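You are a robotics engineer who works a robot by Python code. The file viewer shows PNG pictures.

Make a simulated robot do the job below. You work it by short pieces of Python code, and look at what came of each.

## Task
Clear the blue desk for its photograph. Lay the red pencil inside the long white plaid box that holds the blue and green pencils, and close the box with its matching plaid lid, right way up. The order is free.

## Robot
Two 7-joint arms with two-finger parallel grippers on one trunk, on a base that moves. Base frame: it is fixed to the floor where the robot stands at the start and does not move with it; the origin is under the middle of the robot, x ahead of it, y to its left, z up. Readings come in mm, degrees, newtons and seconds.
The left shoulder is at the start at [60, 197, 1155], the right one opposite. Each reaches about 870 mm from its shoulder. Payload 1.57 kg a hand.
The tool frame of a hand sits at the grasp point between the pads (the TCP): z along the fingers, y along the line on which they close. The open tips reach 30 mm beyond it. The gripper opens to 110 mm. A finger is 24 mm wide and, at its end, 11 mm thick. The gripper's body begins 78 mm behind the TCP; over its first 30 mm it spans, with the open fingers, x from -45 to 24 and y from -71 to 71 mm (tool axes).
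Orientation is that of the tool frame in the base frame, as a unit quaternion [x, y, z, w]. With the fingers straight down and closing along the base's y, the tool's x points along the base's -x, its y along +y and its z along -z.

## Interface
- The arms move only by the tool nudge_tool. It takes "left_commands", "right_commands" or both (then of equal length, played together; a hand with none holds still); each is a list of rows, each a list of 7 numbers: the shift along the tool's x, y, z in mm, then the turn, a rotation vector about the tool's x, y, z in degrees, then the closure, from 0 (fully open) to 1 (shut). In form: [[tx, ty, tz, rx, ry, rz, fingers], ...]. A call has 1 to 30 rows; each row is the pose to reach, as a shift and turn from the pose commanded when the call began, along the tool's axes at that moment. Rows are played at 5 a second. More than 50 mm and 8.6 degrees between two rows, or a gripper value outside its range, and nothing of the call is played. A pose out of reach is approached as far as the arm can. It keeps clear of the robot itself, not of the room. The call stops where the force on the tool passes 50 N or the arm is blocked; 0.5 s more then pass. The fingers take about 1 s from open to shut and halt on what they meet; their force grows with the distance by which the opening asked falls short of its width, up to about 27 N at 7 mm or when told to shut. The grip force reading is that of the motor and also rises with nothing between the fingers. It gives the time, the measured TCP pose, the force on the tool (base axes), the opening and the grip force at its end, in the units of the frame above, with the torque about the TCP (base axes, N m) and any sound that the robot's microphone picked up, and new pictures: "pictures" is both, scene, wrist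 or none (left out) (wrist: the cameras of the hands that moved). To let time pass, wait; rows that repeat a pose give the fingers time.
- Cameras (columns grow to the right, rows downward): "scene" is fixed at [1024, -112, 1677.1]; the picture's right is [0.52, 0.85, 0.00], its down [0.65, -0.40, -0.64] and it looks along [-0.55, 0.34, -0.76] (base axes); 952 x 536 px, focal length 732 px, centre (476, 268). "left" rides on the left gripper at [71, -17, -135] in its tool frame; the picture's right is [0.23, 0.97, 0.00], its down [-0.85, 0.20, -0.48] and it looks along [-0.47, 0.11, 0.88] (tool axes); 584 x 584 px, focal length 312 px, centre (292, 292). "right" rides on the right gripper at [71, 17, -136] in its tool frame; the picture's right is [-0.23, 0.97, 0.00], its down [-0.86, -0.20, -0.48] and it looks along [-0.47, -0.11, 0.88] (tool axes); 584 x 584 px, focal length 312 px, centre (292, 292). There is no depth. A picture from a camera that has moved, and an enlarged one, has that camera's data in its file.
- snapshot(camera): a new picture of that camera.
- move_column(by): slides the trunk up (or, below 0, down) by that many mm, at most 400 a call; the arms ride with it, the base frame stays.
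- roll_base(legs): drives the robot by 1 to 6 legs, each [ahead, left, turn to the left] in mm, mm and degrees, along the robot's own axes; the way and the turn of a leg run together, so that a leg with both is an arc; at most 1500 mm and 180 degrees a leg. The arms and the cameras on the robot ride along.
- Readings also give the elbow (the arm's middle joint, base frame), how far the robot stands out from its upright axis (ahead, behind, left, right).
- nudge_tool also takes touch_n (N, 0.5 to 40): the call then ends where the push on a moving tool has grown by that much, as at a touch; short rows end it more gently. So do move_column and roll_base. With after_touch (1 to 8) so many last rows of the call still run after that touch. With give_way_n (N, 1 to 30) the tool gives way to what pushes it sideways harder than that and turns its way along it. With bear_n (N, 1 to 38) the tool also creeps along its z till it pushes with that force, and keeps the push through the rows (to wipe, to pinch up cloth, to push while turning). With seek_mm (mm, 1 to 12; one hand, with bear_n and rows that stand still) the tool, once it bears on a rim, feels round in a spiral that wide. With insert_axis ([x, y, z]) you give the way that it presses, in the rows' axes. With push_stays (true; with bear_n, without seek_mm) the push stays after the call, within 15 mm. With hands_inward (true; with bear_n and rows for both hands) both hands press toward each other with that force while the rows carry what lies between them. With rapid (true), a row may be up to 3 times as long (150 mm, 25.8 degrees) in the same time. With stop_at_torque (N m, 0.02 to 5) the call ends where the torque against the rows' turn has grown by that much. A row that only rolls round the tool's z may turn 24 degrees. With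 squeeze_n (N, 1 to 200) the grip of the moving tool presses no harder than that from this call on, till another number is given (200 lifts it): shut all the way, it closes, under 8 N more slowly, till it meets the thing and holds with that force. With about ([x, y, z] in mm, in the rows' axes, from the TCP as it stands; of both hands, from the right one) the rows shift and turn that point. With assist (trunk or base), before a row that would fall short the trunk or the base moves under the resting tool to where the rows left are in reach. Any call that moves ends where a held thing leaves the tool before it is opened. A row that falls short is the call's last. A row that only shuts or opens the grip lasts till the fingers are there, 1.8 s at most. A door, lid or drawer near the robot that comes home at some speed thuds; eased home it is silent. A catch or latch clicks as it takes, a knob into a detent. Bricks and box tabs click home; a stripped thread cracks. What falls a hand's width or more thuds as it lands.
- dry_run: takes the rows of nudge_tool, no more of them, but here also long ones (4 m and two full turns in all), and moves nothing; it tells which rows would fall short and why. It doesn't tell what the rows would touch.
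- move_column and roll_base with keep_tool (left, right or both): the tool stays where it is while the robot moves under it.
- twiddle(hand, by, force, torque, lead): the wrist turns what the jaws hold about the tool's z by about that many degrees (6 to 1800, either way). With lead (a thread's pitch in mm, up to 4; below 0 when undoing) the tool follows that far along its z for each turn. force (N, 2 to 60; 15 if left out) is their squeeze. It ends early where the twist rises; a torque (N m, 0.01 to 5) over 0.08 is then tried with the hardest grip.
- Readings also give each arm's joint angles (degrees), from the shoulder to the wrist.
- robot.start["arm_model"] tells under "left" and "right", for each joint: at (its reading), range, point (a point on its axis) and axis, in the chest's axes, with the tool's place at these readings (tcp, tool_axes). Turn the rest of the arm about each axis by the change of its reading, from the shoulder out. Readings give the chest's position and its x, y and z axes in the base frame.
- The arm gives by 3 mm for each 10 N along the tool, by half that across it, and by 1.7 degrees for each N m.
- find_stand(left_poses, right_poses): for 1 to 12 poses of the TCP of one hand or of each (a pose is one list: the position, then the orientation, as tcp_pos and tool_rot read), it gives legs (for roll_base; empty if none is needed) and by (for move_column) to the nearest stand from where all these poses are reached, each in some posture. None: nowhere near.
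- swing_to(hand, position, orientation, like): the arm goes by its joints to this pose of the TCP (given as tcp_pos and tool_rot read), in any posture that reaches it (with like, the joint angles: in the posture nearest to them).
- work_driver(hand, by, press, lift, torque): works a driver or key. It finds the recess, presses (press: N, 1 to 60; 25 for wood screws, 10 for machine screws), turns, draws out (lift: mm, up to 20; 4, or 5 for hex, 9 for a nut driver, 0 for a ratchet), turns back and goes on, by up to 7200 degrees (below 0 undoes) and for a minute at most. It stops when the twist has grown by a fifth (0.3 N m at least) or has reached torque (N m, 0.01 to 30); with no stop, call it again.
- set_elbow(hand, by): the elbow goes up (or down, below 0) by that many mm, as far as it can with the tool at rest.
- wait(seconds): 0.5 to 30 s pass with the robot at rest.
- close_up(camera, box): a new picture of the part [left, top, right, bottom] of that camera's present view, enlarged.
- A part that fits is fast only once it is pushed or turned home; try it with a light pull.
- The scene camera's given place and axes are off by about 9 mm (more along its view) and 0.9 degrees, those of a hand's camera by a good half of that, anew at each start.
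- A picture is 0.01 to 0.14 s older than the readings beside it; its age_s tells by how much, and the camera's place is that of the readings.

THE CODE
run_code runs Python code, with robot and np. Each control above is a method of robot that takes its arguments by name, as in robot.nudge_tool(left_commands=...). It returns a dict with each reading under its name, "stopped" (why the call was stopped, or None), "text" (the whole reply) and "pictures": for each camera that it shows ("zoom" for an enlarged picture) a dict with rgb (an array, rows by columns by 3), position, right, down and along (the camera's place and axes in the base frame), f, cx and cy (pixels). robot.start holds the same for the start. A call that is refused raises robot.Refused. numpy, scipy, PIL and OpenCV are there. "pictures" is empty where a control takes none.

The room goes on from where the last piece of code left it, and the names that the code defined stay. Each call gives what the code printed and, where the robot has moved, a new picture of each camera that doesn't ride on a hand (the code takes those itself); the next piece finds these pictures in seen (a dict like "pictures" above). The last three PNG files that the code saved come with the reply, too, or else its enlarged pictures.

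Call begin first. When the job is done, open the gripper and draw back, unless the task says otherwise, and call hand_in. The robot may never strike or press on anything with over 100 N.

Request:
begin()

```text
The code runs in /workdir/runs/start0.
clock: 0.0
left_tcp_pos: [369.2, 534.1, 993.9]
left_tool_rot: [0.0, 1.0, -0.001, -0.002]
left_wrist_force: [0.4, -0.6, 0.6]
left_ft_torque: [-0.02, -0.01, 0.02]
left_width: 110.2
left_finger_force: 0.1
left_joint angles: [46.4, 30.8, -1.4, 97.5, 0.9, 51.6, -48.1]
left_elbow: [191.6, 337.2, 1404.3]
right_tcp_pos: [377.9, 44.6, 1000.8]
right_tool_rot: [0.0, 1.0, -0.001, 0.001]
right_wrist_force: [0.4, -0.3, -0.3]
right_ft_torque: [0.02, 0.0, -0.05]
right_width: 110.0
right_finger_force: 0.1
right_joint angles: [-14.3, 23.7, 27.2, 111.6, -14.4, 47.9, 49.2]
right_elbow: [203.5, -140.5, 1427.1]
trunk travel left (down, up): [-650.0, 340.0]
robot x, y, heading: [-0.2, 0.4, 0.2]
stands out: [434.0, 329.0, 605.0, 296.0]
chest position: [2.1, 4.0, 1154.0]
chest axes: [[1.0, 0.0, -0.0018], [0.0, 1.0, -0.002], [0.0018, 0.002, 1.0]]
at 0 s; pictures: scene
```

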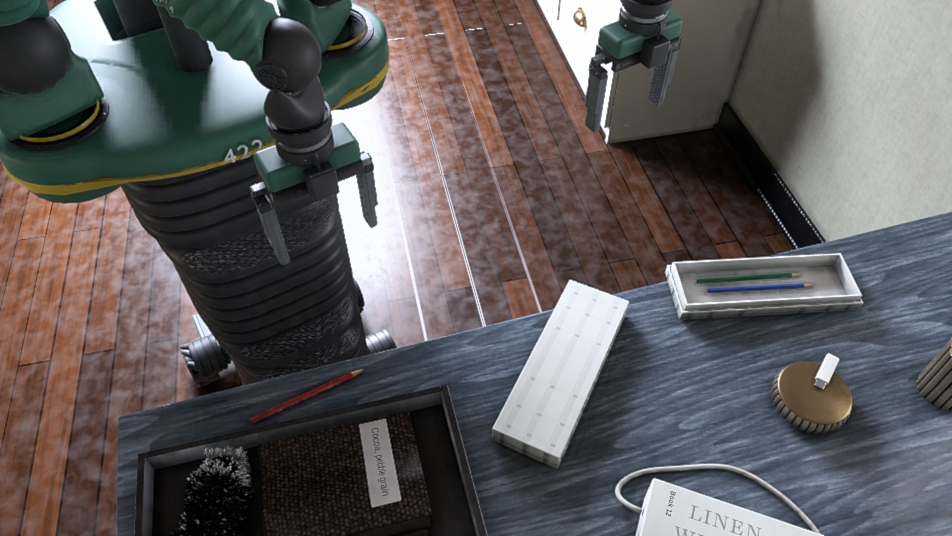

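```python
from PIL import Image
import cv2
def save(p,name):
    Image.fromarray(np.asarray(p['rgb']).astype(np.uint8)).save(name)
print(robot.start.keys())
print({k:v for k,v in robot.start['pictures']['scene'].items() if k!='rgb'})
S0=robot.start['pictures']['scene']
L0=robot.snapshot(camera='left')['pictures']['left']
R0=robot.snapshot(camera='right')['pictures']['right']
save(L0,'L0.png');save(R0,'R0.png')
print({k:v for k,v in L0.items() if k!='rgb'})
print({k:v for k,v in R0.items() if k!='rgb'})
z=robot.close_up(camera='scene',box=[470,230,890,490])['pictures']['zoom']
save(z,'z.png')
print({k:v for k,v in z.items() if k!='rgb'}, z['rgb'].shape)
```

```text
dict_keys(['stopped', 'text', 'clock', 'left_tcp_pos', 'left_tool_rot', 'left_wrist_force', 'left_ft_torque', 'left_width', 'left_finger_force', 'left_joint angles', 'left_elbow', 'right_tcp_pos', 'right_tool_rot', 'right_wrist_force', 'right_ft_torque', 'right_width', 'right_finger_force', 'right_joint angles', 'right_elbow', 'trunk travel left (down, up)', 'robot x, y, heading', 'stands out', 'chest position', 'chest axes', 'pictures', 'arm_model'])
{'position': array([1024. , -112. , 1677.1]), 'right': array([0.5225, 0.8526, 0.    ]), 'down': array([ 0.6521, -0.3996, -0.6442]), 'along': array([-0.5493,  0.3366, -0.7648]), 'f': 732.0, 'cx': 476.0, 'cy': 268.0, 'age_s': 0.105}
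{'position': array([ 297. ,  517.5, 1128.7]), 'right': array([-0.2275,  0.9738,  0.0011]), 'down': array([0.8561, 0.1994, 0.4768]), 'along': array([ 0.4641,  0.1094, -0.879 ]), 'f': 312.2, 'cx': 292.0, 'cy': 292.0, 'age_s': 0.095}
{'position': array([ 306.9,   60.5, 1134.9]), 'right': array([ 2.275e-01,  9.738e-01, -3.000e-04]), 'down': array([ 0.8552, -0.1997,  0.4782]), 'along': array([ 0.4656, -0.1091, -0.8782]), 'f': 312.2, 'cx': 292.0, 'cy': 292.0, 'age_s': 0.104}
{'position': array([1024. , -112. , 1677.1]), 'right': array([0.5225, 0.8526, 0.    ]), 'down': array([ 0.6521, -0.3996, -0.6442]), 'along': array([-0.5493,  0.3366, -0.7648]), 'f': 1509.0, 'cx': 55.4, 'cy': 78.3, 'age_s': 0.105} (536, 952, 3)
at 0 s; pictures: L0.png, R0.png, z.png
```

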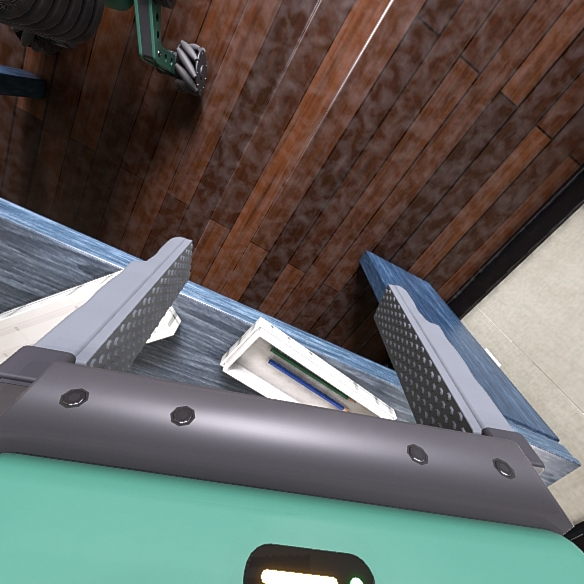

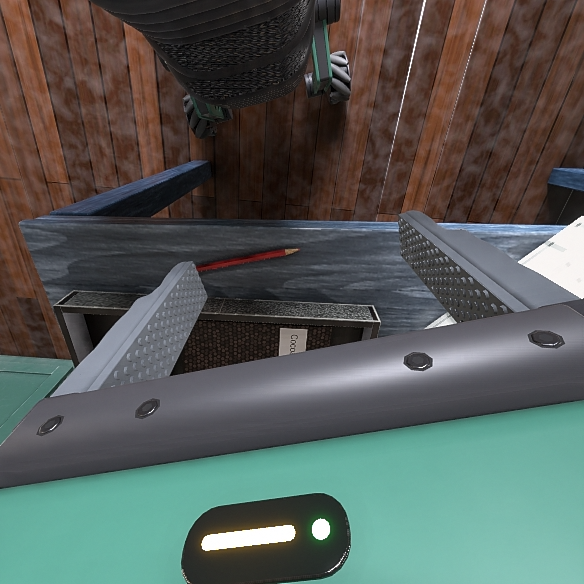

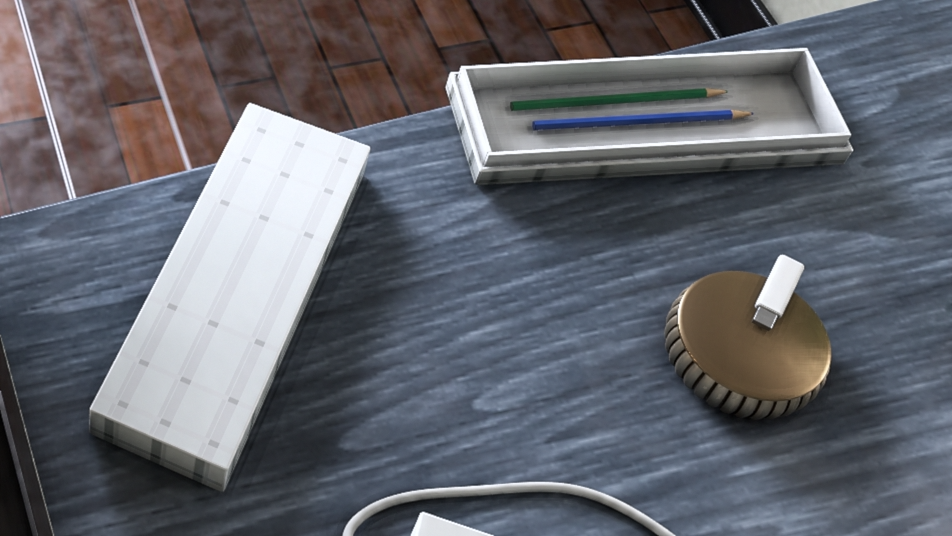

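```python
from scipy.spatial.transform import Rotation as Rot
np.set_printoptions(precision=2,suppress=True,linewidth=150)
def ray(p,u,v):
    d=np.array(p['along'])+(u-p['cx'])/p['f']*np.array(p['right'])+(v-p['cy'])/p['f']*np.array(p['down'])
    return np.array(p['position']),d/np.linalg.norm(d)
def onz(p,u,v,z):
    o,d=ray(p,u,v); return o+d*(z-o[2])/d[2]
def tri(*obs):
    A=np.zeros((3,3));b=np.zeros(3);rs=[]
    for p,u,v in obs:
        o,d=ray(p,u,v);M=np.eye(3)-np.outer(d,d);A+=M;b+=M@o;rs.append((M,o))
    x=np.linalg.solve(A,b)
    return x,[round(float(np.linalg.norm(M@(x-o))),1) for M,o in rs]
def proj(p,X):
    d=np.array(X)-np.array(p['position']);z=d@p['along']
    return np.array([p['cx']+p['f']*(d@p['right'])/z,p['cy']+p['f']*(d@p['down'])/z])
print('pencil tip',tri((S0,363,371),(R0,299,250)))
print('desk corner',tri((S0,119,417),(R0,19,221)))
print('tray corner',tri((S0,446,385),(R0,376,307)))
print('blue tip', tri((z,753,114),(L0,349,409)))
print('blue end', tri((z,533,125),(L0,269,361)))
print('box corner', tri((z,461,67),(L0,261,320)))
z2=robot.close_up(camera='scene',box=[650,235,880,335])['pictures']['zoom'];save(z2,'z2.png')
z3=robot.close_up(camera='scene',box=[420,270,700,480])['pictures']['zoom'];save(z3,'z3.png')
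z4=robot.close_up(camera='scene',box=[220,340,460,460])['pictures']['zoom'];save(z4,'z4.png')
```

```text
pencil tip (array([448.21,  41.76, 763.69]), [5.2, 5.2])
desk corner (array([ 336.15, -278.49,  764.5 ]), [4.1, 4.1])
tray corner (array([542.92, 126.42, 781.78]), [6.7, 6.7])
blue tip (array([684.77, 712.59, 771.45]), [9.7, 9.7])
blue end (array([605.95, 560.53, 778.2 ]), [7.0, 7.0])
box corner (array([535.98, 540.39, 787.28]), [12.7, 12.7])
at 0 s; pictures: z2.png, z3.png, z4.png
```

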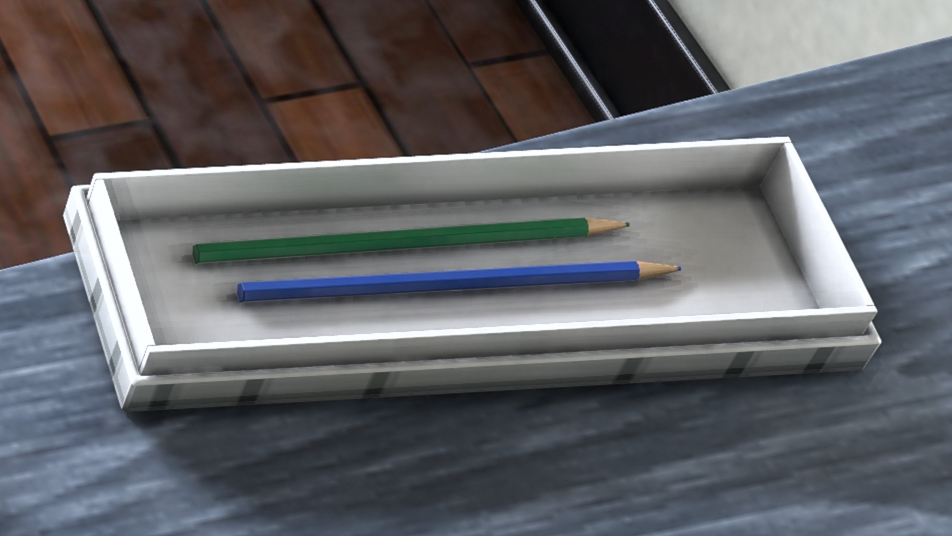

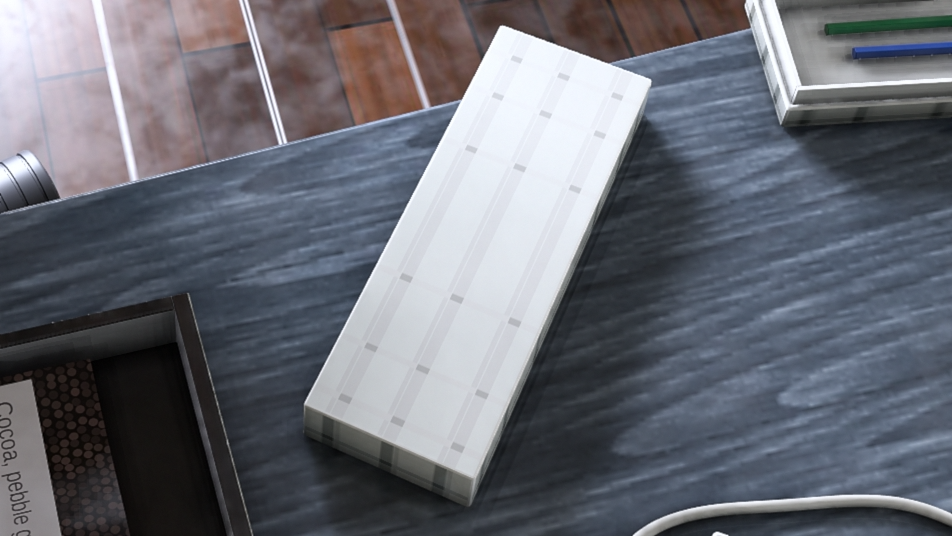

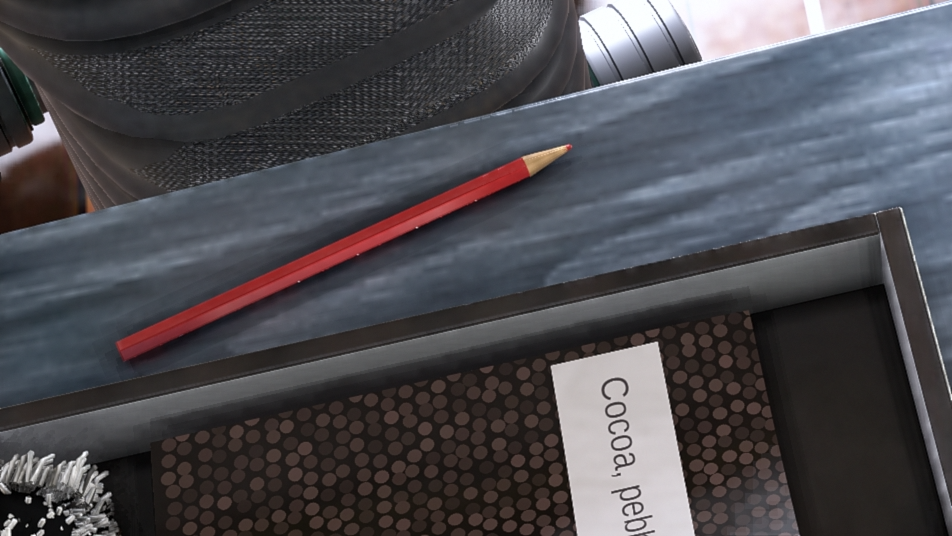

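```python
for zz in [755,765]:
    print('z',zz)
    print('pencil',onz(z4,571,147,zz+4),onz(z4,121,352,zz+4))
    lid=[onz(z3,u,v,zz+28) for u,v in [(501,26),(651,78),(474,478),(305,405)]]
    print('lid',np.array(lid), [np.linalg.norm(lid[i]-lid[(i+1)%4]) for i in range(4)])
    print('lid bottom',onz(z3,471,505,zz),onz(z3,304,432,zz))
    bx=[onz(z2,u,v,zz+33) for u,v in [(94,175),(789,137),(876,311),(149,351)]]
    print('box',np.array(bx), [np.linalg.norm(bx[i]-bx[(i+1)%4]) for i in range(4)])
    print('box bottom',onz(z2,123,411,zz),onz(z2,864,367,zz))
    print('desk edge',onz(S0,119,417,zz),onz(S0,500,321,zz),onz(S0,940,216,zz))
    print('tray',onz(S0,446,385,zz+30),onz(S0,137,453,zz+30))
    print('round',onz(S0,815,393,zz+30))
print(robot.start['arm_model'])
```

```text
z 755
pencil [444.77  49.94 759.  ] [ 438.4 -121.9  759. ]
lid [[480.42 394.36 783.  ]
 [560.43 447.52 783.  ]
 [715.59 204.98 783.  ]
 [635.25 153.1  783.  ]] [np.float64(96.06262550845472), np.float64(287.92244630731557), np.float64(95.63931066224863), np.float64(286.66851242094236)]
lid bottom [717.5  204.67 755.  ] [636.36 152.34 755.  ]
box [[539.97 553.32 788.  ]
 [666.82 797.66 788.  ]
 [742.69 756.73 788.  ]
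 [615.49 513.47 788.  ]] [np.float64(275.3093127918147), np.float64(86.20454942503068), np.float64(274.50479359578304), np.float64(85.39562649968074)]
box bottom [616.6  509.14 755.  ] [748.08 763.18 755.  ]
desk edge [ 333.   -277.25  755.  ] [472.91 269.39 755.  ] [ 684.9  1049.14  755.  ]
tray [544.43 132.45 785.  ] [ 421.51 -265.15  785.  ]
round [824.16 564.32 785.  ]
z 765
pencil [451.08  48.18 769.  ] [ 444.78 -121.79  769.  ]
lid [[486.5  388.69 793.  ]
 [565.62 441.26 793.  ]
 [719.04 201.44 793.  ]
 [639.6  150.13 793.  ]] [np.float64(94.9882196756792), np.float64(284.70219749502036), np.float64(94.56963936527688), np.float64(283.4622881460185)]
lid bottom [720.82 201.24 765.  ] [640.57 149.48 765.  ]
box [[545.41 545.84 798.  ]
 [670.84 787.43 798.  ]
 [745.85 746.96 798.  ]
 [620.09 506.44 798.  ]] [np.float64(272.2128184403151), np.float64(85.23497851708957), np.float64(271.4173479361746), np.float64(84.43515381382214)]
box bottom [621.02 502.4  765.  ] [751.07 753.69 765.  ]
desk edge [ 340.49 -275.45  765.  ] [478.89 265.25 765.  ] [ 688.58 1036.54  765.  ]
tray [549.81 129.71 795.  ] [ 428.26 -263.43  795.  ]
round [826.4  556.74 795.  ]
{'left': {'at': [46.36, 30.83, -1.42, 97.51, 0.92, 51.6, -48.15], 'range': [[-129.0, 129.0], [-18.0, 155.0], [-147.0, 147.0], [2.0, 147.0], [-164.0, 164.0], [-115.0, 115.0], [-172.0, 172.0]], 'point': [[58.1, 195.1, -98.5], [57.9, 194.9, 1.5], [90.7, 229.3, 81.6], [187.7, 332.3, 250.5], [254.7, 406.2, 217.2], [365.0, 529.4, 87.2], [365.2, 529.6, 17.2]], 'axis': [[-0.0018, -0.002, 1.0], [-0.7237, 0.6901, 0.0001], [-0.3521, -0.3692, -0.8601], [-0.7382, 0.6745, 0.0127], [-0.5244, -0.5856, 0.6181], [-0.7449, 0.6672, 0.0], [-0.0026, -0.0029, 1.0]], 'slides': [False, False, False, False, False, False, False], 'tcp': [365.6, 530.1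, -155.8], 'tool_axes': [[-1.0, 0.0, -0.0026], [-0.0001, 1.0, 0.0029], [0.0026, 0.0029, -1.0]]}, 'right': {'at': [-14.26, 23.68, 27.25, 111.64, -14.35, 47.89, 49.22], 'range': [[-129.0, 129.0], [-18.0, 155.0], [-147.0, 147.0], [2.0, 147.0], [-164.0, 164.0], [-115.0, 115.0], [-172.0, 172.0]], 'point': [[58.1, -199.3, -99.3], [57.9, -199.5, 0.7], [94.0, -190.4, 86.1], [202.3, -146.4, 272.8], [272.1, -79.0, 232.3], [374.5, 39.6, 91.9], [374.7, 39.8, 21.9]], 'axis': [[0.0018, 0.002, -1.0], [-0.2462, 0.9692, 0.0015], [0.3876, 0.0971, 0.9167], [-0.6256, 0.758, 0.1843], [0.4864, 0.5637, -0.6676], [-0.7573, 0.6531, -0.0003], [0.0028, 0.0028, -1.0]], 'slides': [False, False, False, False, False, False, False], 'tcp': [375.1, 40.3, -151.1], 'tool_axes': [[-1.0, -0.0001, -0.0028], [-0.0001, 1.0, 0.0028], [0.0028, 0.0028, -1.0]]}}
at 0 s; pictures: none, as the robot has not moved
```

```python
print('cabinet',onz(S0,610,143,0),onz(S0,720,125,0),'wall',onz(S0,797,247,0))
st=robot.start
grip={'left':0.0,'right':0.0}
def upd(r):
    global st
    if 'left_tcp_pos' in r: st=r
    return r
def pose(h):
    return np.array(st[h+'_tcp_pos'],float),Rot.from_quat(st[h+'_tool_rot'])
def Rdown(head,pitch=0,roll=0):
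    # fingers down; head = heading of tool -x (deg); pitch>0 tilts fingers towards heading
    return Rot.from_euler('z',head,degrees=True)*Rot.from_euler('y',-pitch,degrees=True)*Rot.from_euler('x',roll,degrees=True)*Rot.from_quat([0,1,0,0])
def rows_to(h,p,R,g=None,step=35,astep=7,n=None):
    p0,R0_=pose(h)
    if R is None: R=R0_
    if p is None: p=p0
    d=R0_.inv().apply(np.array(p,float)-p0); rv=np.degrees((R0_.inv()*R).as_rotvec())
    if n is None: n=int(max(1,np.ceil(np.linalg.norm(d)/step),np.ceil(np.linalg.norm(rv)/astep)))
    if g is None: g=grip[h]
    return [[*map(float,d*(i+1)/n),*map(float,rv*(i+1)/n),float(g)] for i in range(n)]
def show(h,r=None):
    r=r or st
    R=Rot.from_quat(r[h+'_tool_rot']);m=R.as_matrix()
    print(h,'pos',r[h+'_tcp_pos'],'head %.1f'%np.degrees(np.arctan2(-m[1,0],-m[0,0])),'z',np.round(m[:,2],3).tolist(),'F',r[h+'_wrist_force'],'T',r[h+'_ft_torque'],'w',r[h+'_width'],'gf',r[h+'_finger_force'],'stopped',r['stopped'])
def go(h,p=None,R=None,g=None,step=35,astep=7,n=None,hold=0,**kw):
    rows=rows_to(h,p,R,g,step,astep,n)
    rows+= [rows[-1]]*hold
    if g is not None: grip[h]=g
    r=upd(robot.nudge_tool(**{h+'_commands':rows},**kw))
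    show(h);return r
def dry(h,p,R):
    r=robot.dry_run(**{h+'_commands':rows_to(h,p,R)});print(r['text']);return r
def snap(h,name=None):
    p=robot.snapshot(camera=h)['pictures'][h]
    p=dict(p);p['tcp']=pose(h) if h!='scene' else None
    if name: save(p,name+'.png')
    return p
r=go('right',[440,-36,930],Rdown(0))
print(r['text'])
R1=snap('right','R1')
```

```text
cabinet [-423.13 1324.65    0.  ] [-295.01 1722.35    0.  ] wall [ 262.48 1510.34    0.  ]
right pos [437.8, -36.8, 932.8] head -0.0 z [0.0, -0.002, -1.0] F [1.1, -0.4, 0.1] T [0.0, 0.01, -0.01] w 110.0 gf 0.0 stopped None
clock: 2.0
left_tcp_pos: [369.0, 533.9, 994.3]
left_tool_rot: [0.0, 1.0, -0.001, -0.002]
left_wrist_force: [-0.1, 0.3, -0.3]
left_ft_torque: [-0.01, 0.02, 0.0]
left_width: 110.2
left_finger_force: 0.0
left_joint angles: [46.4, 30.9, -1.4, 97.4, 0.9, 51.7, -48.2]
left_elbow: [189.4, 338.1, 1404.0]
right_tcp_pos: [437.8, -36.8, 932.8]
right_tool_rot: [0.0, 1.0, -0.001, 0.0]
right_wrist_force: [1.1, -0.4, 0.1]
right_ft_torque: [0.0, 0.01, -0.01]
right_width: 110.0
right_finger_force: 0.0
right_joint angles: [-5.4, 33.4, 21.4, 111.0, -18.7, 39.0, 38.3]
right_elbow: [255.0, -166.7, 1395.2]
right joints allow a turn about the tool's z of: [120.0, -250.0]
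trunk travel left (down, up): [-650.0, 340.0]
robot x, y, heading: [-0.2, 0.4, 0.2]
stands out: [495.0, 329.0, 605.0, 296.0]
chest position: [2.0, 3.6, 1154.0]
chest axes: [[1.0, 0.0, -0.0017], [0.0, 1.0, -0.0017], [0.0017, 0.0017, 1.0]]
at 2 s; pictures: scene, R1.png
```

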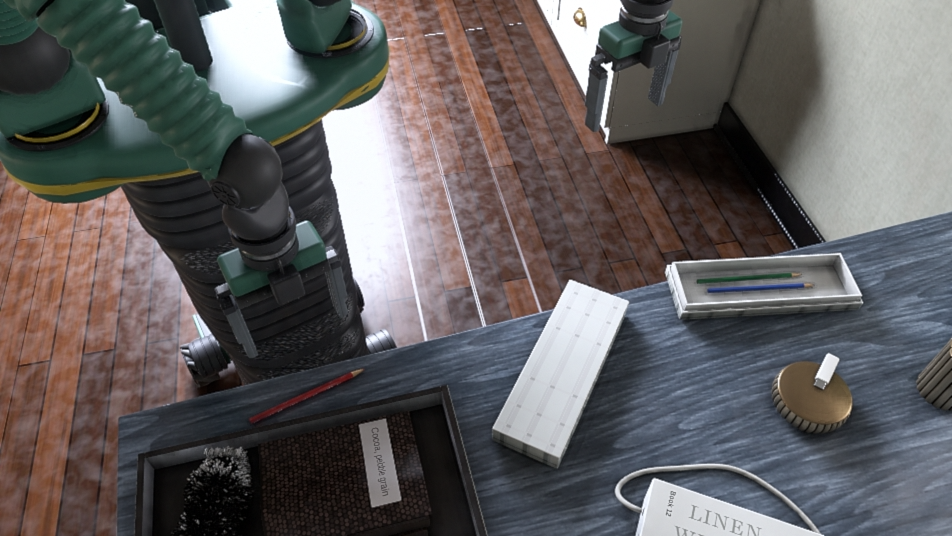

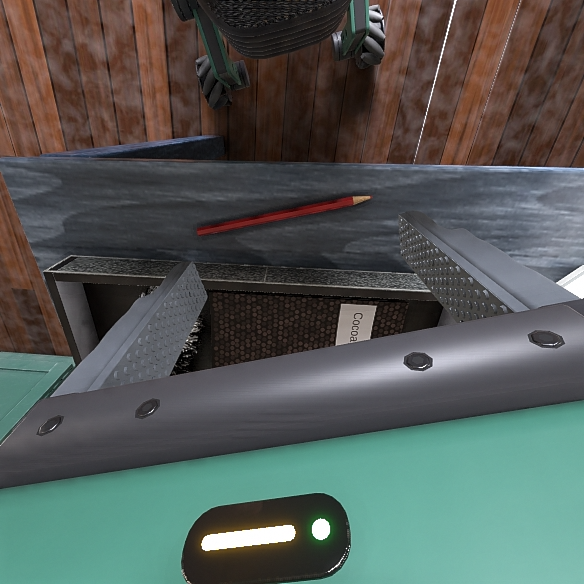

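```python
print(tri((R0,299,250),(R1,371.5,197)))
r=go('right',[444,-30,880],Rdown(88),g=0.6,hold=2)
R2=snap('right','R2')
Z2=robot.close_up(camera='right',box=[200,100,440,340])['pictures']['zoom'];save(Z2,'Z2.png')
```

```text
(array([442.42,  36.86, 772.8 ]), [1.1, 1.1])
right pos [446.1, -29.9, 878.1] head 88.2 z [-0.003, 0.003, -1.0] F [0.5, -1.3, 0.7] T [0.03, 0.0, -0.02] w 44.5 gf 0.0 stopped None
at 5 s; pictures: scene, R2.png, Z2.png
```

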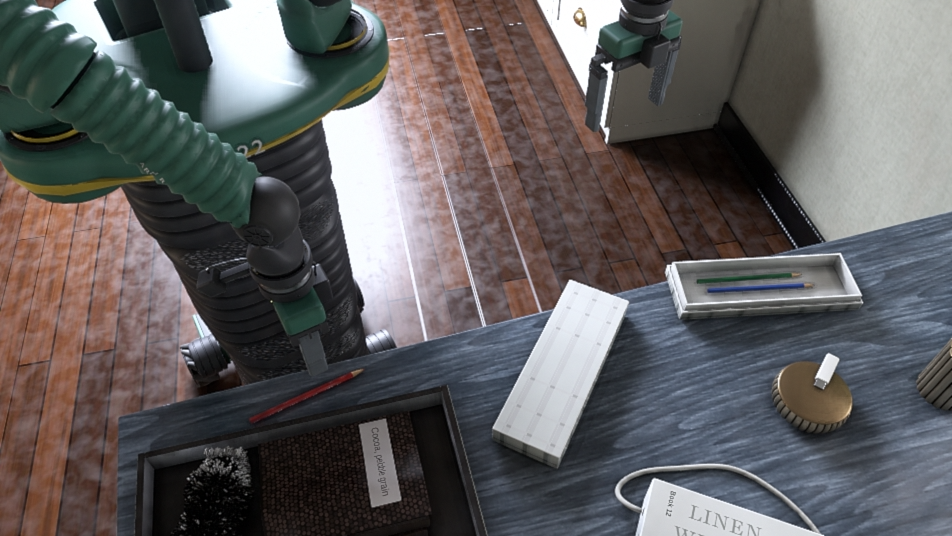

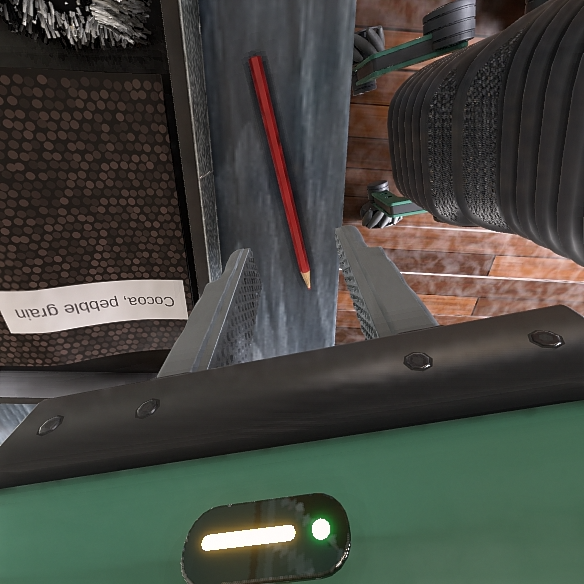

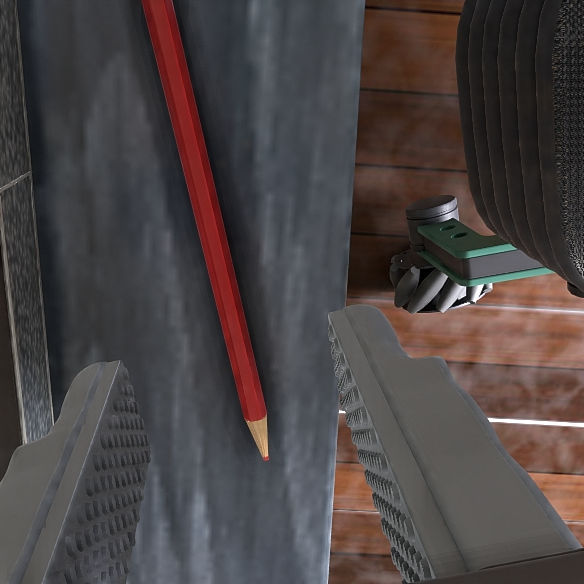

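```python
print(tri((R0,299,250),(R1,371.5,197),(Z2,267,461)))
print(tri((R1,371.5,197),(Z2,267,461)))
print(tri((R1,197,232.5),(R2,255,57)))
for zz in [760,765,770]:
    print(zz,onz(Z2,267,461,zz),onz(R2,255,57,zz),onz(R1,371.5,197,zz),onz(R1,197,232.5,zz))
print(proj(R2,pose('right')[0]+[0,0,-30]))
print(R2['position'],R1['position'])
```

```text
(array([447.08,  37.08, 757.  ]), [2.4, 2.8, 1.8])
(array([447.79,  41.21, 746.09]), [0.5, 0.5])
(array([ 442.71, -144.85,  742.19]), [1.7, 1.7])
760 [446.35  33.5  760.  ] [ 440.51 -143.04  760.  ] [444.65  38.78 760.  ] [ 439.69 -136.86  760.  ]
765 [445.98  30.83 765.  ] [ 440.26 -142.21  765.  ] [443.36  37.82 765.  ] [ 438.48 -134.95  765.  ]
770 [445.61  28.16 770.  ] [ 440.   -141.38  770.  ] [442.08  36.87 770.  ] [ 437.28 -133.03  770.  ]
[292.39 267.75]
[ 427.6 -101.2 1012.2] [ 366.1  -19.8 1065.9]
at 5 s; pictures: none, as the robot has not moved
```

```python
r=go('right',[443.5,-52,815],Rdown(88),g=0.72,hold=3,step=20)
R3=snap('right','R3')
print(proj(R3,pose('right')[0]+[0,0,-30]))
```

```text
right pos [444.7, -53.3, 814.0] head 88.2 z [-0.003, 0.003, -1.0] F [-0.6, -0.3, -1.0] T [0.03, 0.01, 0.03] w 30.3 gf 0.0 stopped None
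[289.98 269.48]
at 7 s; pictures: scene, R3.png
```

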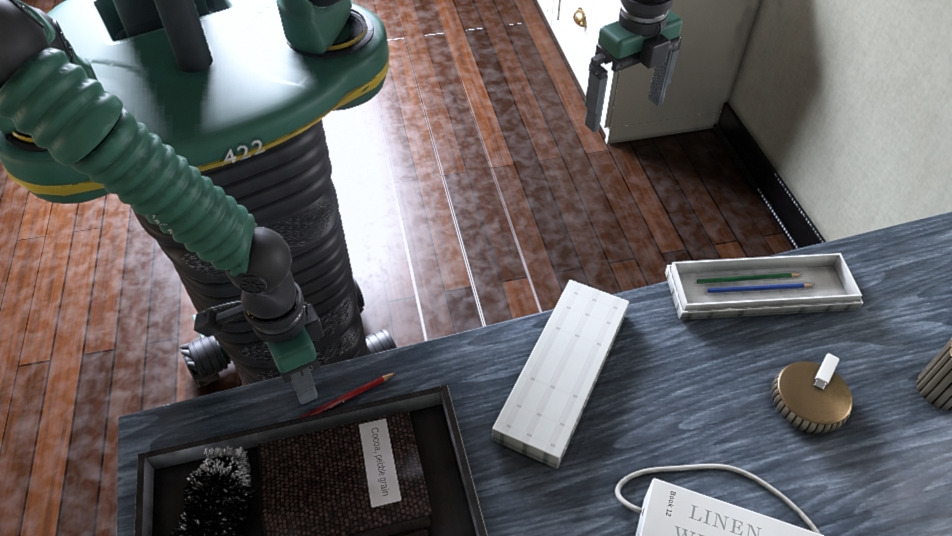

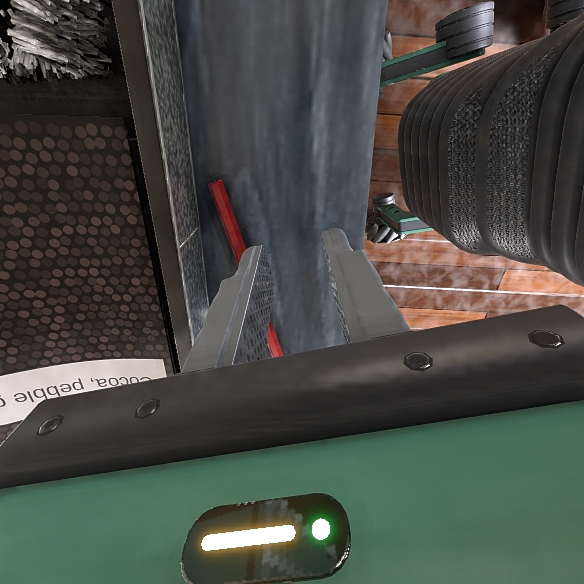

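```python
print(r['text'])
r=go('right',[455,10,880],Rdown(88),hold=3,step=20)
R4=snap('right','R4')
upd(robot.wait(seconds=2))
R5=snap('right')
print(np.abs(R4['rgb'].astype(int)-R5['rgb']).mean())
z5=robot.close_up(camera='scene',box=[220,340,460,460])['pictures']['zoom'];save(z5,'z5.png')
```

```text
clock: 6.8
left_tcp_pos: [369.0, 534.1, 994.2]
left_tool_rot: [0.0, 1.0, -0.001, -0.002]
left_wrist_force: [0.4, -0.5, -0.3]
left_mean force: [-0.11, -0.22, 0.02]
left_ft_torque: [0.0, 0.0, -0.03]
left_width: 110.2
left_finger_force: 0.1
left_joint angles: [46.4, 30.9, -1.4, 97.4, 1.0, 51.8, -48.2]
left_elbow: [189.4, 338.1, 1404.0]
right_tcp_pos: [444.7, -53.3, 814.0]
right_tool_rot: [-0.696, 0.718, 0.002, 0.0]
right_wrist_force: [-0.6, -0.3, -1.0]
right_mean force: [0.14, 0.29, 0.14]
right_ft_torque: [0.03, 0.01, 0.03]
right_width: 30.3
right_finger_force: 0.0
right_joint angles: [3.4, 54.1, 28.9, 108.5, -49.5, 30.8, -28.3]
right_elbow: [332.3, -195.9, 1311.7]
right joints allow a turn about the tool's z of: [200.0, -160.0]
trunk travel left (down, up): [-650.0, 340.0]
robot x, y, heading: [-0.2, 0.4, 0.2]
stands out: [501.0, 329.0, 605.0, 296.0]
chest position: [2.4, 3.6, 1153.8]
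chest axes: [[1.0, 0.0, -0.002], [0.0, 1.0, -0.0016], [0.002, 0.0016, 1.0]]
right pos [456.0, 11.5, 878.8] head 87.6 z [0.001, -0.004, -1.0] F [1.2, 0.0, -0.1] T [0.01, 0.01, -0.02] w 30.3 gf 0.1 stopped None
2.3024478873459686
at 11 s; pictures: scene, R4.png, z5.png
```

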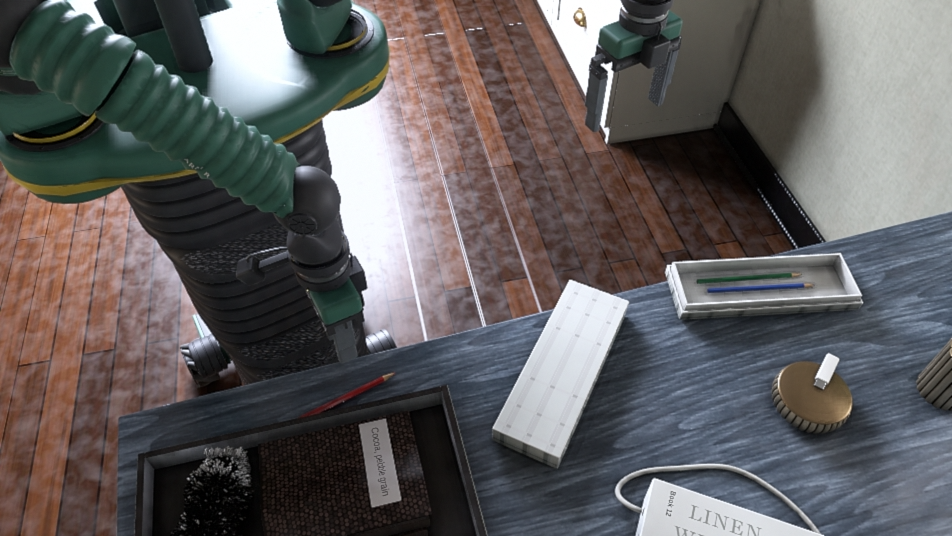

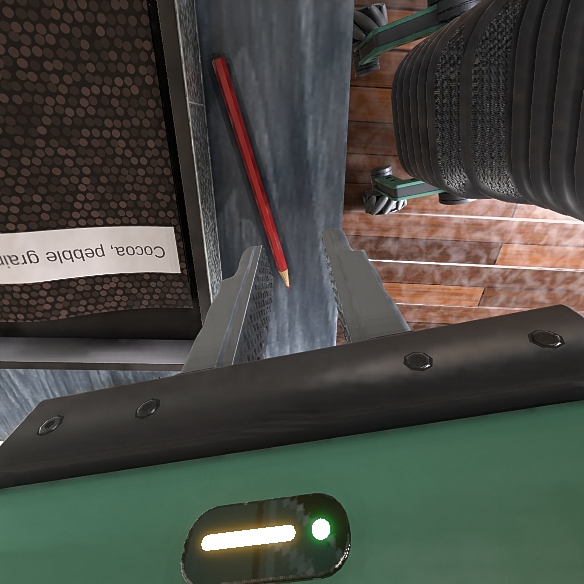

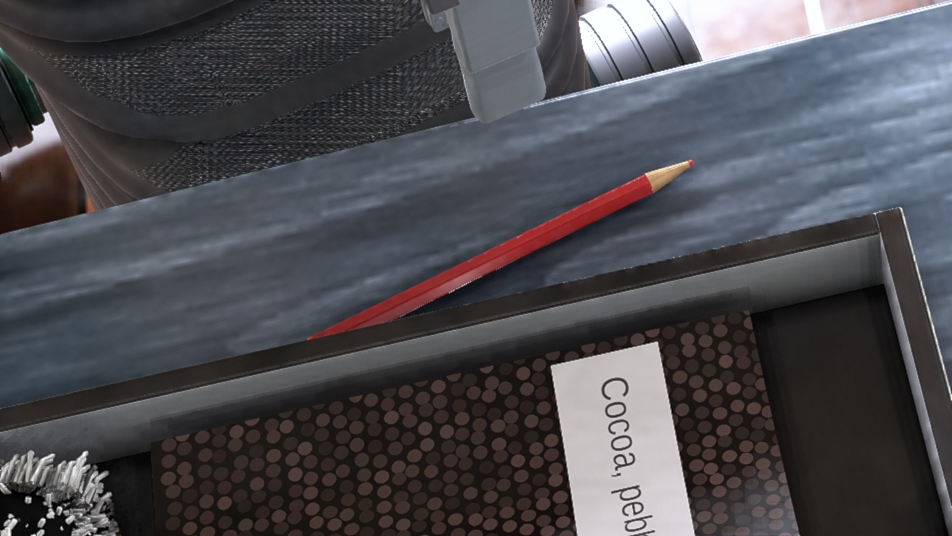

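```python
print('butt',tri((R4,218,59),(R3,215,182)))
for zz in [750,755,760]:
    print(zz,'tip',onz(R4,288.5,287,zz),'butt',onz(R4,218,59,zz),onz(R3,215,182,zz))
    print('  tray foot',onz(R4,204,100,zz-4),onz(R4,221,280,zz-4),onz(R3,201,230,zz-4))
# tray top seam
print(tri((R4,189,102),(R3,179,247),(R2,199,177)))
print(tri((R4,203,105),(R3,199,229),(R2,213,172)))
Z4=robot.close_up(camera='right',box=[130,40,400,310])['pictures']['zoom'];save(Z4,'Z4.png')
```

```text
butt (array([ 473.19, -107.63,  766.2 ]), [0.1, 0.1])
750 tip [477.25  72.24 750.  ] butt [ 475.69 -110.84  750.  ] [ 477.38 -106.07  750.  ]
  tray foot [495.44 -91.56 746.  ] [538.3   49.66 746.  ] [498.66 -79.65 746.  ]
755 tip [476.47  69.77 755.  ] butt [ 474.94 -109.86  755.  ] [ 476.06 -106.54  755.  ]
  tray foot [494.34 -90.96 751.  ] [536.41  47.64 751.  ] [496.84 -80.77 751.  ]
760 tip [475.69  67.3  760.  ] butt [ 474.19 -108.88  760.  ] [ 474.75 -107.01  760.  ]
  tray foot [493.24 -90.35 756.  ] [534.51  45.63 756.  ] [495.02 -81.89 756.  ]
(array([492.7 , -86.49, 800.32]), [0.3, 0.2, 0.2])
(array([491.28, -85.63, 769.93]), [0.8, 0.5, 0.8])
at 11 s; pictures: Z4.png
```

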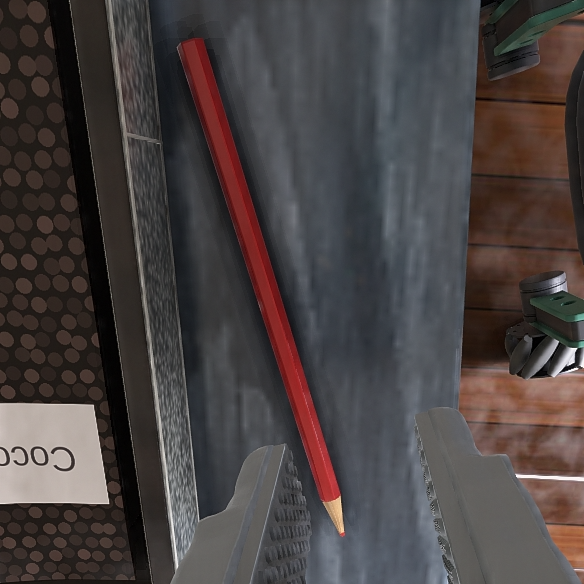

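```python
r=go('right',[473.5,-14,860],Rdown(89.4),g=0.77,hold=3,step=20)
r=go('right',[473.5,-14,815],Rdown(89.4),hold=3,step=12)
R6=snap('right','R6')
Z6=robot.close_up(camera='right',box=[190,140,400,350])['pictures']['zoom'];save(Z6,'Z6.png')
```

```text
right pos [472.5, -15.4, 860.9] head 89.4 z [0.003, -0.003, -1.0] F [-1.1, 0.1, 0.8] T [0.02, 0.04, 0.0] w 25.4 gf 0.0 stopped None
right pos [473.9, -13.9, 813.9] head 89.5 z [-0.007, 0.001, -1.0] F [-0.2, 0.1, 0.2] T [0.03, 0.01, 0.01] w 25.4 gf 0.1 stopped None
at 14 s; pictures: scene, R6.png, Z6.png
```

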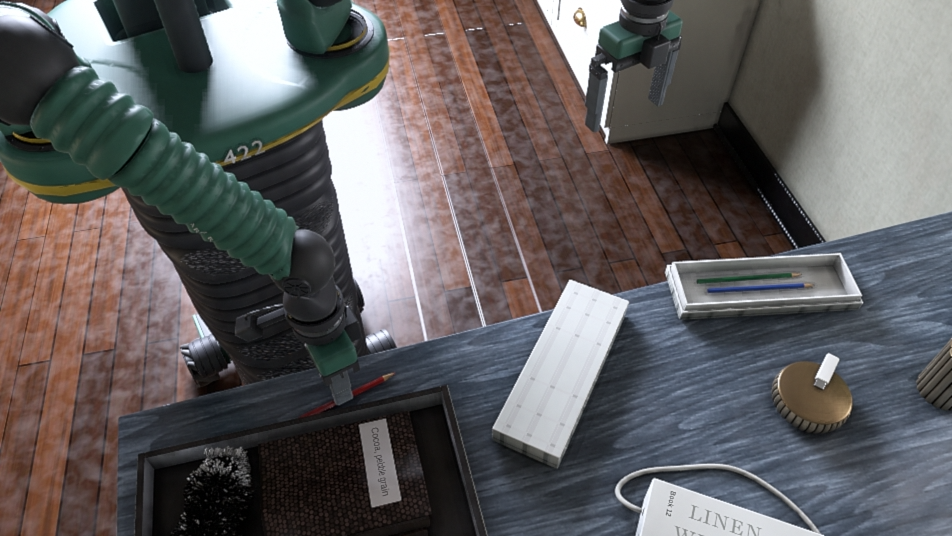

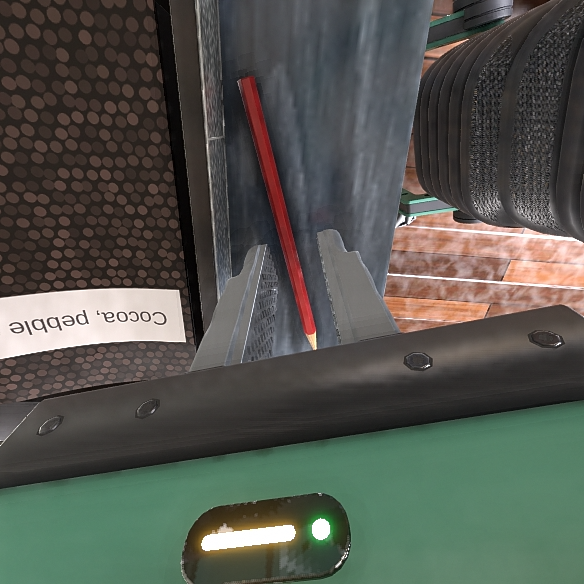

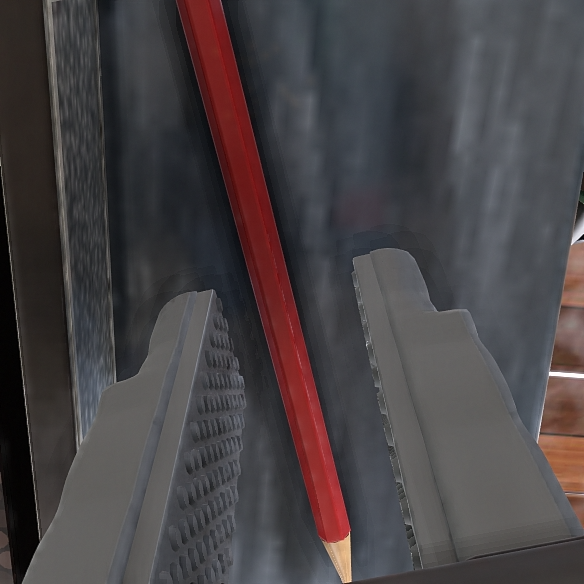

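```python
r=go('right',[473.5,-14,780],Rdown(89.4),step=2,touch_n=2.5)
print(r['text'])
R7=snap('right','R7')
```

```text
right pos [472.5, -12.7, 790.8] head 89.4 z [0.004, 0.004, -1.0] F [-0.8, -0.1, 2.2] T [-0.01, 0.05, 0.01] w 25.7 gf 0.4 stopped stopped in row 15 (right hand): the force on the tool changed by as much as was asked; the commanded pose now lies on the row's line, as far along as the tool got
clock: 17.4
left_tcp_pos: [369.1, 534.0, 994.1]
left_tool_rot: [0.0, 1.0, -0.001, -0.002]
left_wrist_force: [0.2, -0.2, 0.3]
left_ft_torque: [0.0, 0.01, -0.03]
left_width: 110.2
left_finger_force: 0.2
left_joint angles: [46.4, 30.8, -1.4, 97.4, 0.9, 51.8, -48.2]
left_elbow: [189.4, 338.1, 1404.0]
right_tcp_pos: [472.5, -12.7, 790.8]
right_tool_rot: [-0.703, 0.711, 0.0, 0.003]
right_wrist_force: [-0.8, -0.1, 2.2]
right_ft_torque: [-0.01, 0.05, 0.01]
right_width: 25.7
right_finger_force: 0.4
right_joint angles: [-1.3, 61.7, 29.7, 97.1, -49.5, 34.8, -29.3]
right_elbow: [347.3, -173.2, 1273.3]
right joints allow a turn about the tool's z of: [180.0, -150.0]
trunk travel left (down, up): [-649.0, 341.0]
robot x, y, heading: [-0.2, 0.4, 0.2]
stands out: [529.0, 329.0, 605.0, 296.0]
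chest position: [2.2, 1.5, 1153.5]
chest axes: [[1.0, 0.0, -0.0021], [0.0, 1.0, -0.0017], [0.0021, 0.0017, 1.0]]
stopped in row 15 (right hand): the force on the tool changed by as much as was asked; the commanded pose now lies on the row's line, as far along as the tool got
at 17 s; pictures: scene, R7.png
```

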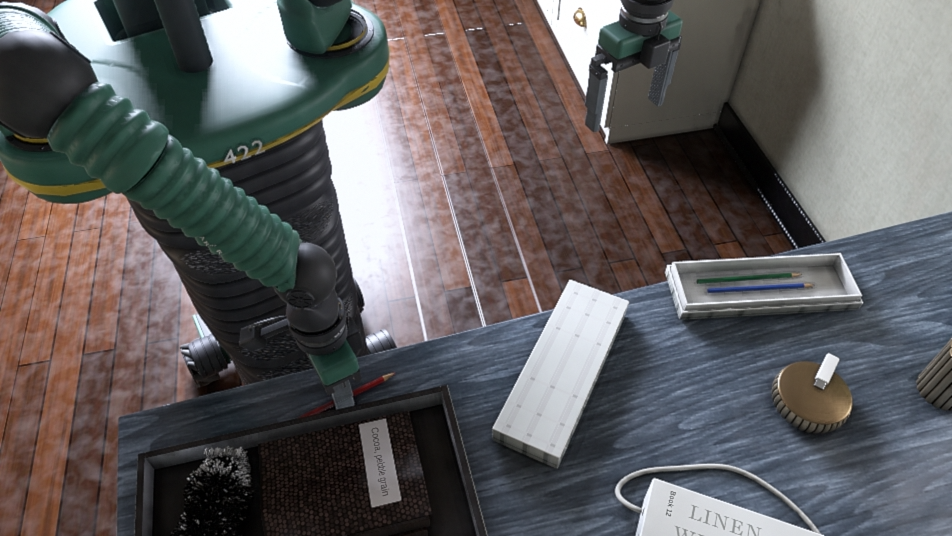

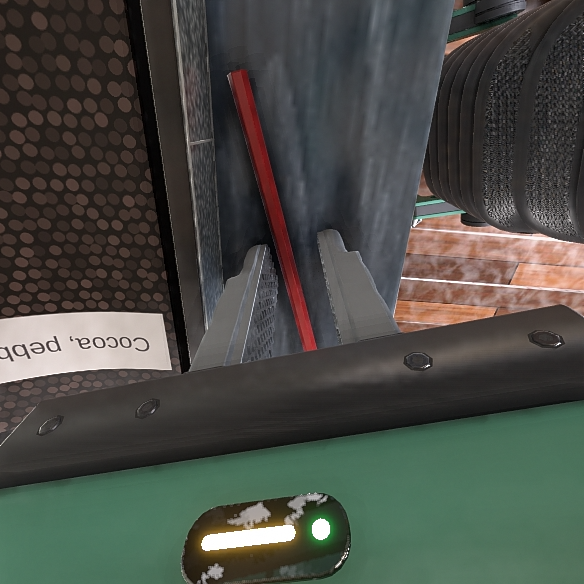

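```python
# relative move in base axes from the commanded pose
def rel(h,d=(0,0,0),rv=(0,0,0),g=None,n=1,hold=2,**kw):
    p0,R0_=pose(h)
    dd=R0_.inv().apply(np.array(d,float));rr=R0_.inv().apply(np.array(rv,float))
    if g is not None: grip[h]=g
    rows=[[*map(float,dd*(i+1)/n),*map(float,rr*(i+1)/n),float(grip[h])] for i in range(n)]
    rows+=[rows[-1]]*hold
    r=upd(robot.nudge_tool(**{h+'_commands':rows},**kw));show(h);return r
rel('right',(2,0,1.5))
rel('right',g=1.0,hold=4,squeeze_n=12)
R8=snap('right','R8')
rel('right',(0,0,15),n=5)
rel('right',(-10,0,75),n=6)
R9=snap('right','R9')
```

```text
right pos [474.7, -12.4, 791.3] head 89.4 z [0.006, 0.003, -1.0] F [0.5, -0.1, 0.3] T [-0.03, 0.02, 0.03] w 25.3 gf 0.0 stopped None
right pos [475.9, -13.3, 791.0] head 89.4 z [-0.001, 0.001, -1.0] F [-0.7, 0.5, -0.5] T [0.02, 0.01, 0.01] w 7.0 gf 15.2 stopped None
right pos [474.5, -12.9, 806.5] head 89.4 z [-0.001, 0.001, -1.0] F [0.3, -0.2, -0.8] T [-0.01, 0.03, 0.0] w 7.0 gf 15.0 stopped None
right pos [464.1, -13.9, 881.5] head 89.4 z [-0.001, 0.001, -1.0] F [0.4, 0.3, 0.2] T [-0.02, -0.01, 0.0] w 7.0 gf 15.3 stopped None
at 24 s; pictures: scene, R8.png, R9.png
```

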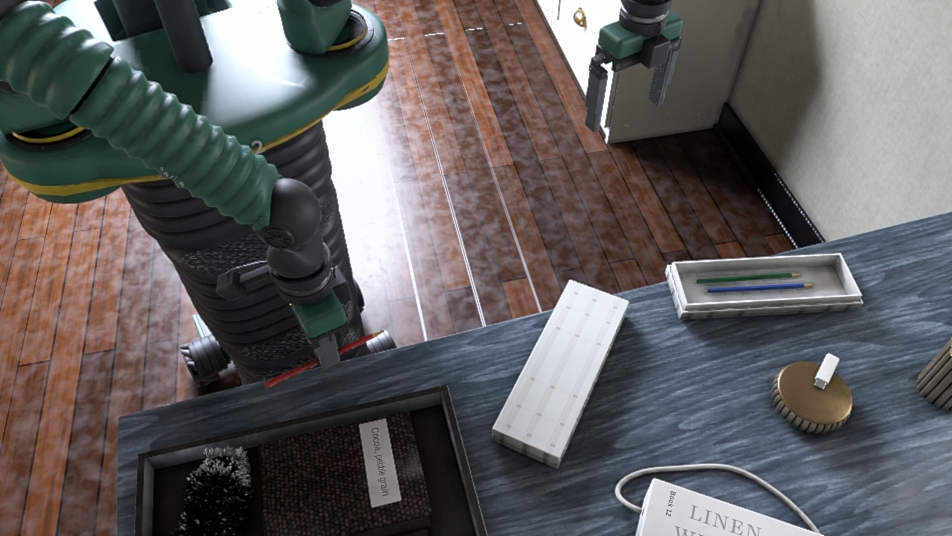

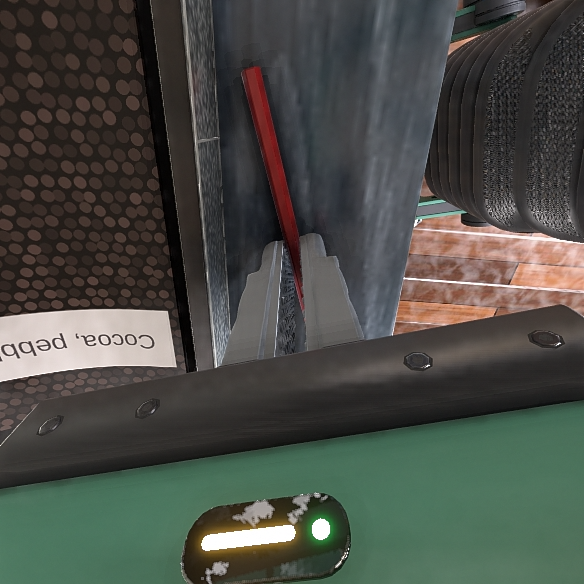

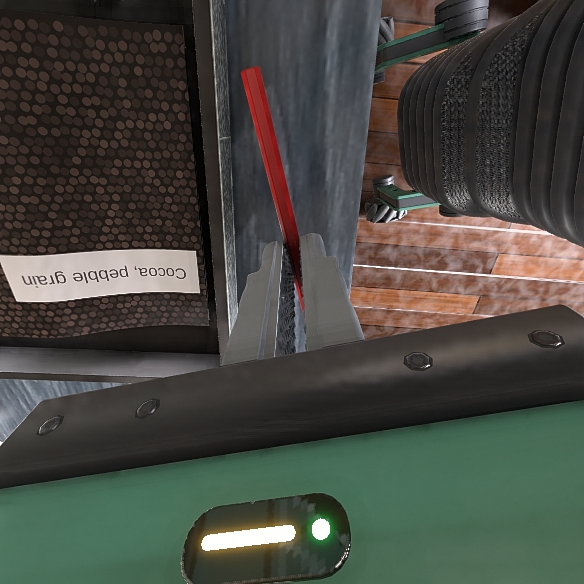

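```python
print('left panel foot',onz(L0,365,252,0),'desk corner',onz(L0,578,465,761),'right panel foot',onz(R1,222,140,0))
print('wheels',onz(R1,217,85,60),onz(R1,368,45,60),'wall',onz(L0,450,325,0),onz(L0,584,190,0))
go('right',[430,-50,970],Rdown(80),hold=1,step=25)
go('left',[340,350,1020],Rdown(0,pitch=25),hold=2)
L1=snap('left','L1')
```

```text
left panel foot [658.75 891.66   0.  ] desk corner [ 734.37 1183.65  761.  ] right panel foot [ 363.95 -244.2     0.  ]
wheels [ 234.26 -200.31   60.  ] [241.42 205.72  60.  ] wall [ 896.02 1367.12    0.  ] [ 266.01 1560.27    0.  ]
right pos [428.0, -50.8, 969.6] head 79.9 z [0.004, 0.001, -1.0] F [0.5, -0.5, 0.7] T [0.01, -0.02, 0.0] w 7.0 gf 14.8 stopped None
left pos [340.0, 350.0, 1022.3] head -0.1 z [0.424, 0.004, -0.906] F [-0.3, -0.9, 0.4] T [-0.03, 0.0, 0.02] w 110.2 gf 0.1 stopped None
at 29 s; pictures: scene, L1.png
```

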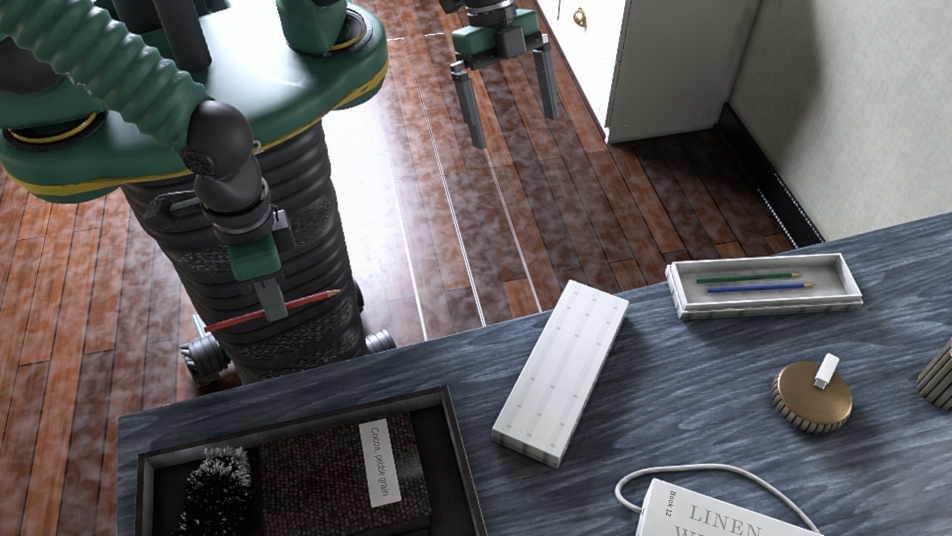

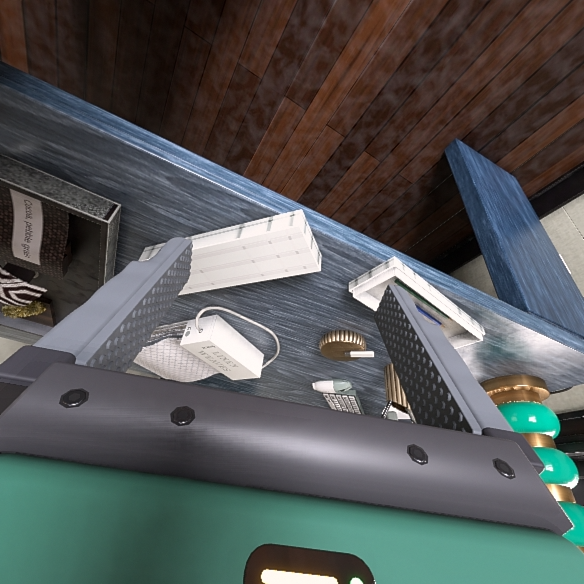

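```python
print('lamp',onz(L1,515,385,775))
go('left',[340,380,1050],Rdown(30,pitch=65),hold=2)
L2=snap('left','L2')
```

```text
lamp [ 874.49 1027.52  775.  ]
left pos [339.9, 351.3, 1025.4] head 0.6 z [0.44, 0.006, -0.898] F [-0.2, -0.1, 0.1] T [0.0, 0.01, 0.0] w 110.2 gf 0.1 stopped None
at 29 s; pictures: scene, L2.png
```

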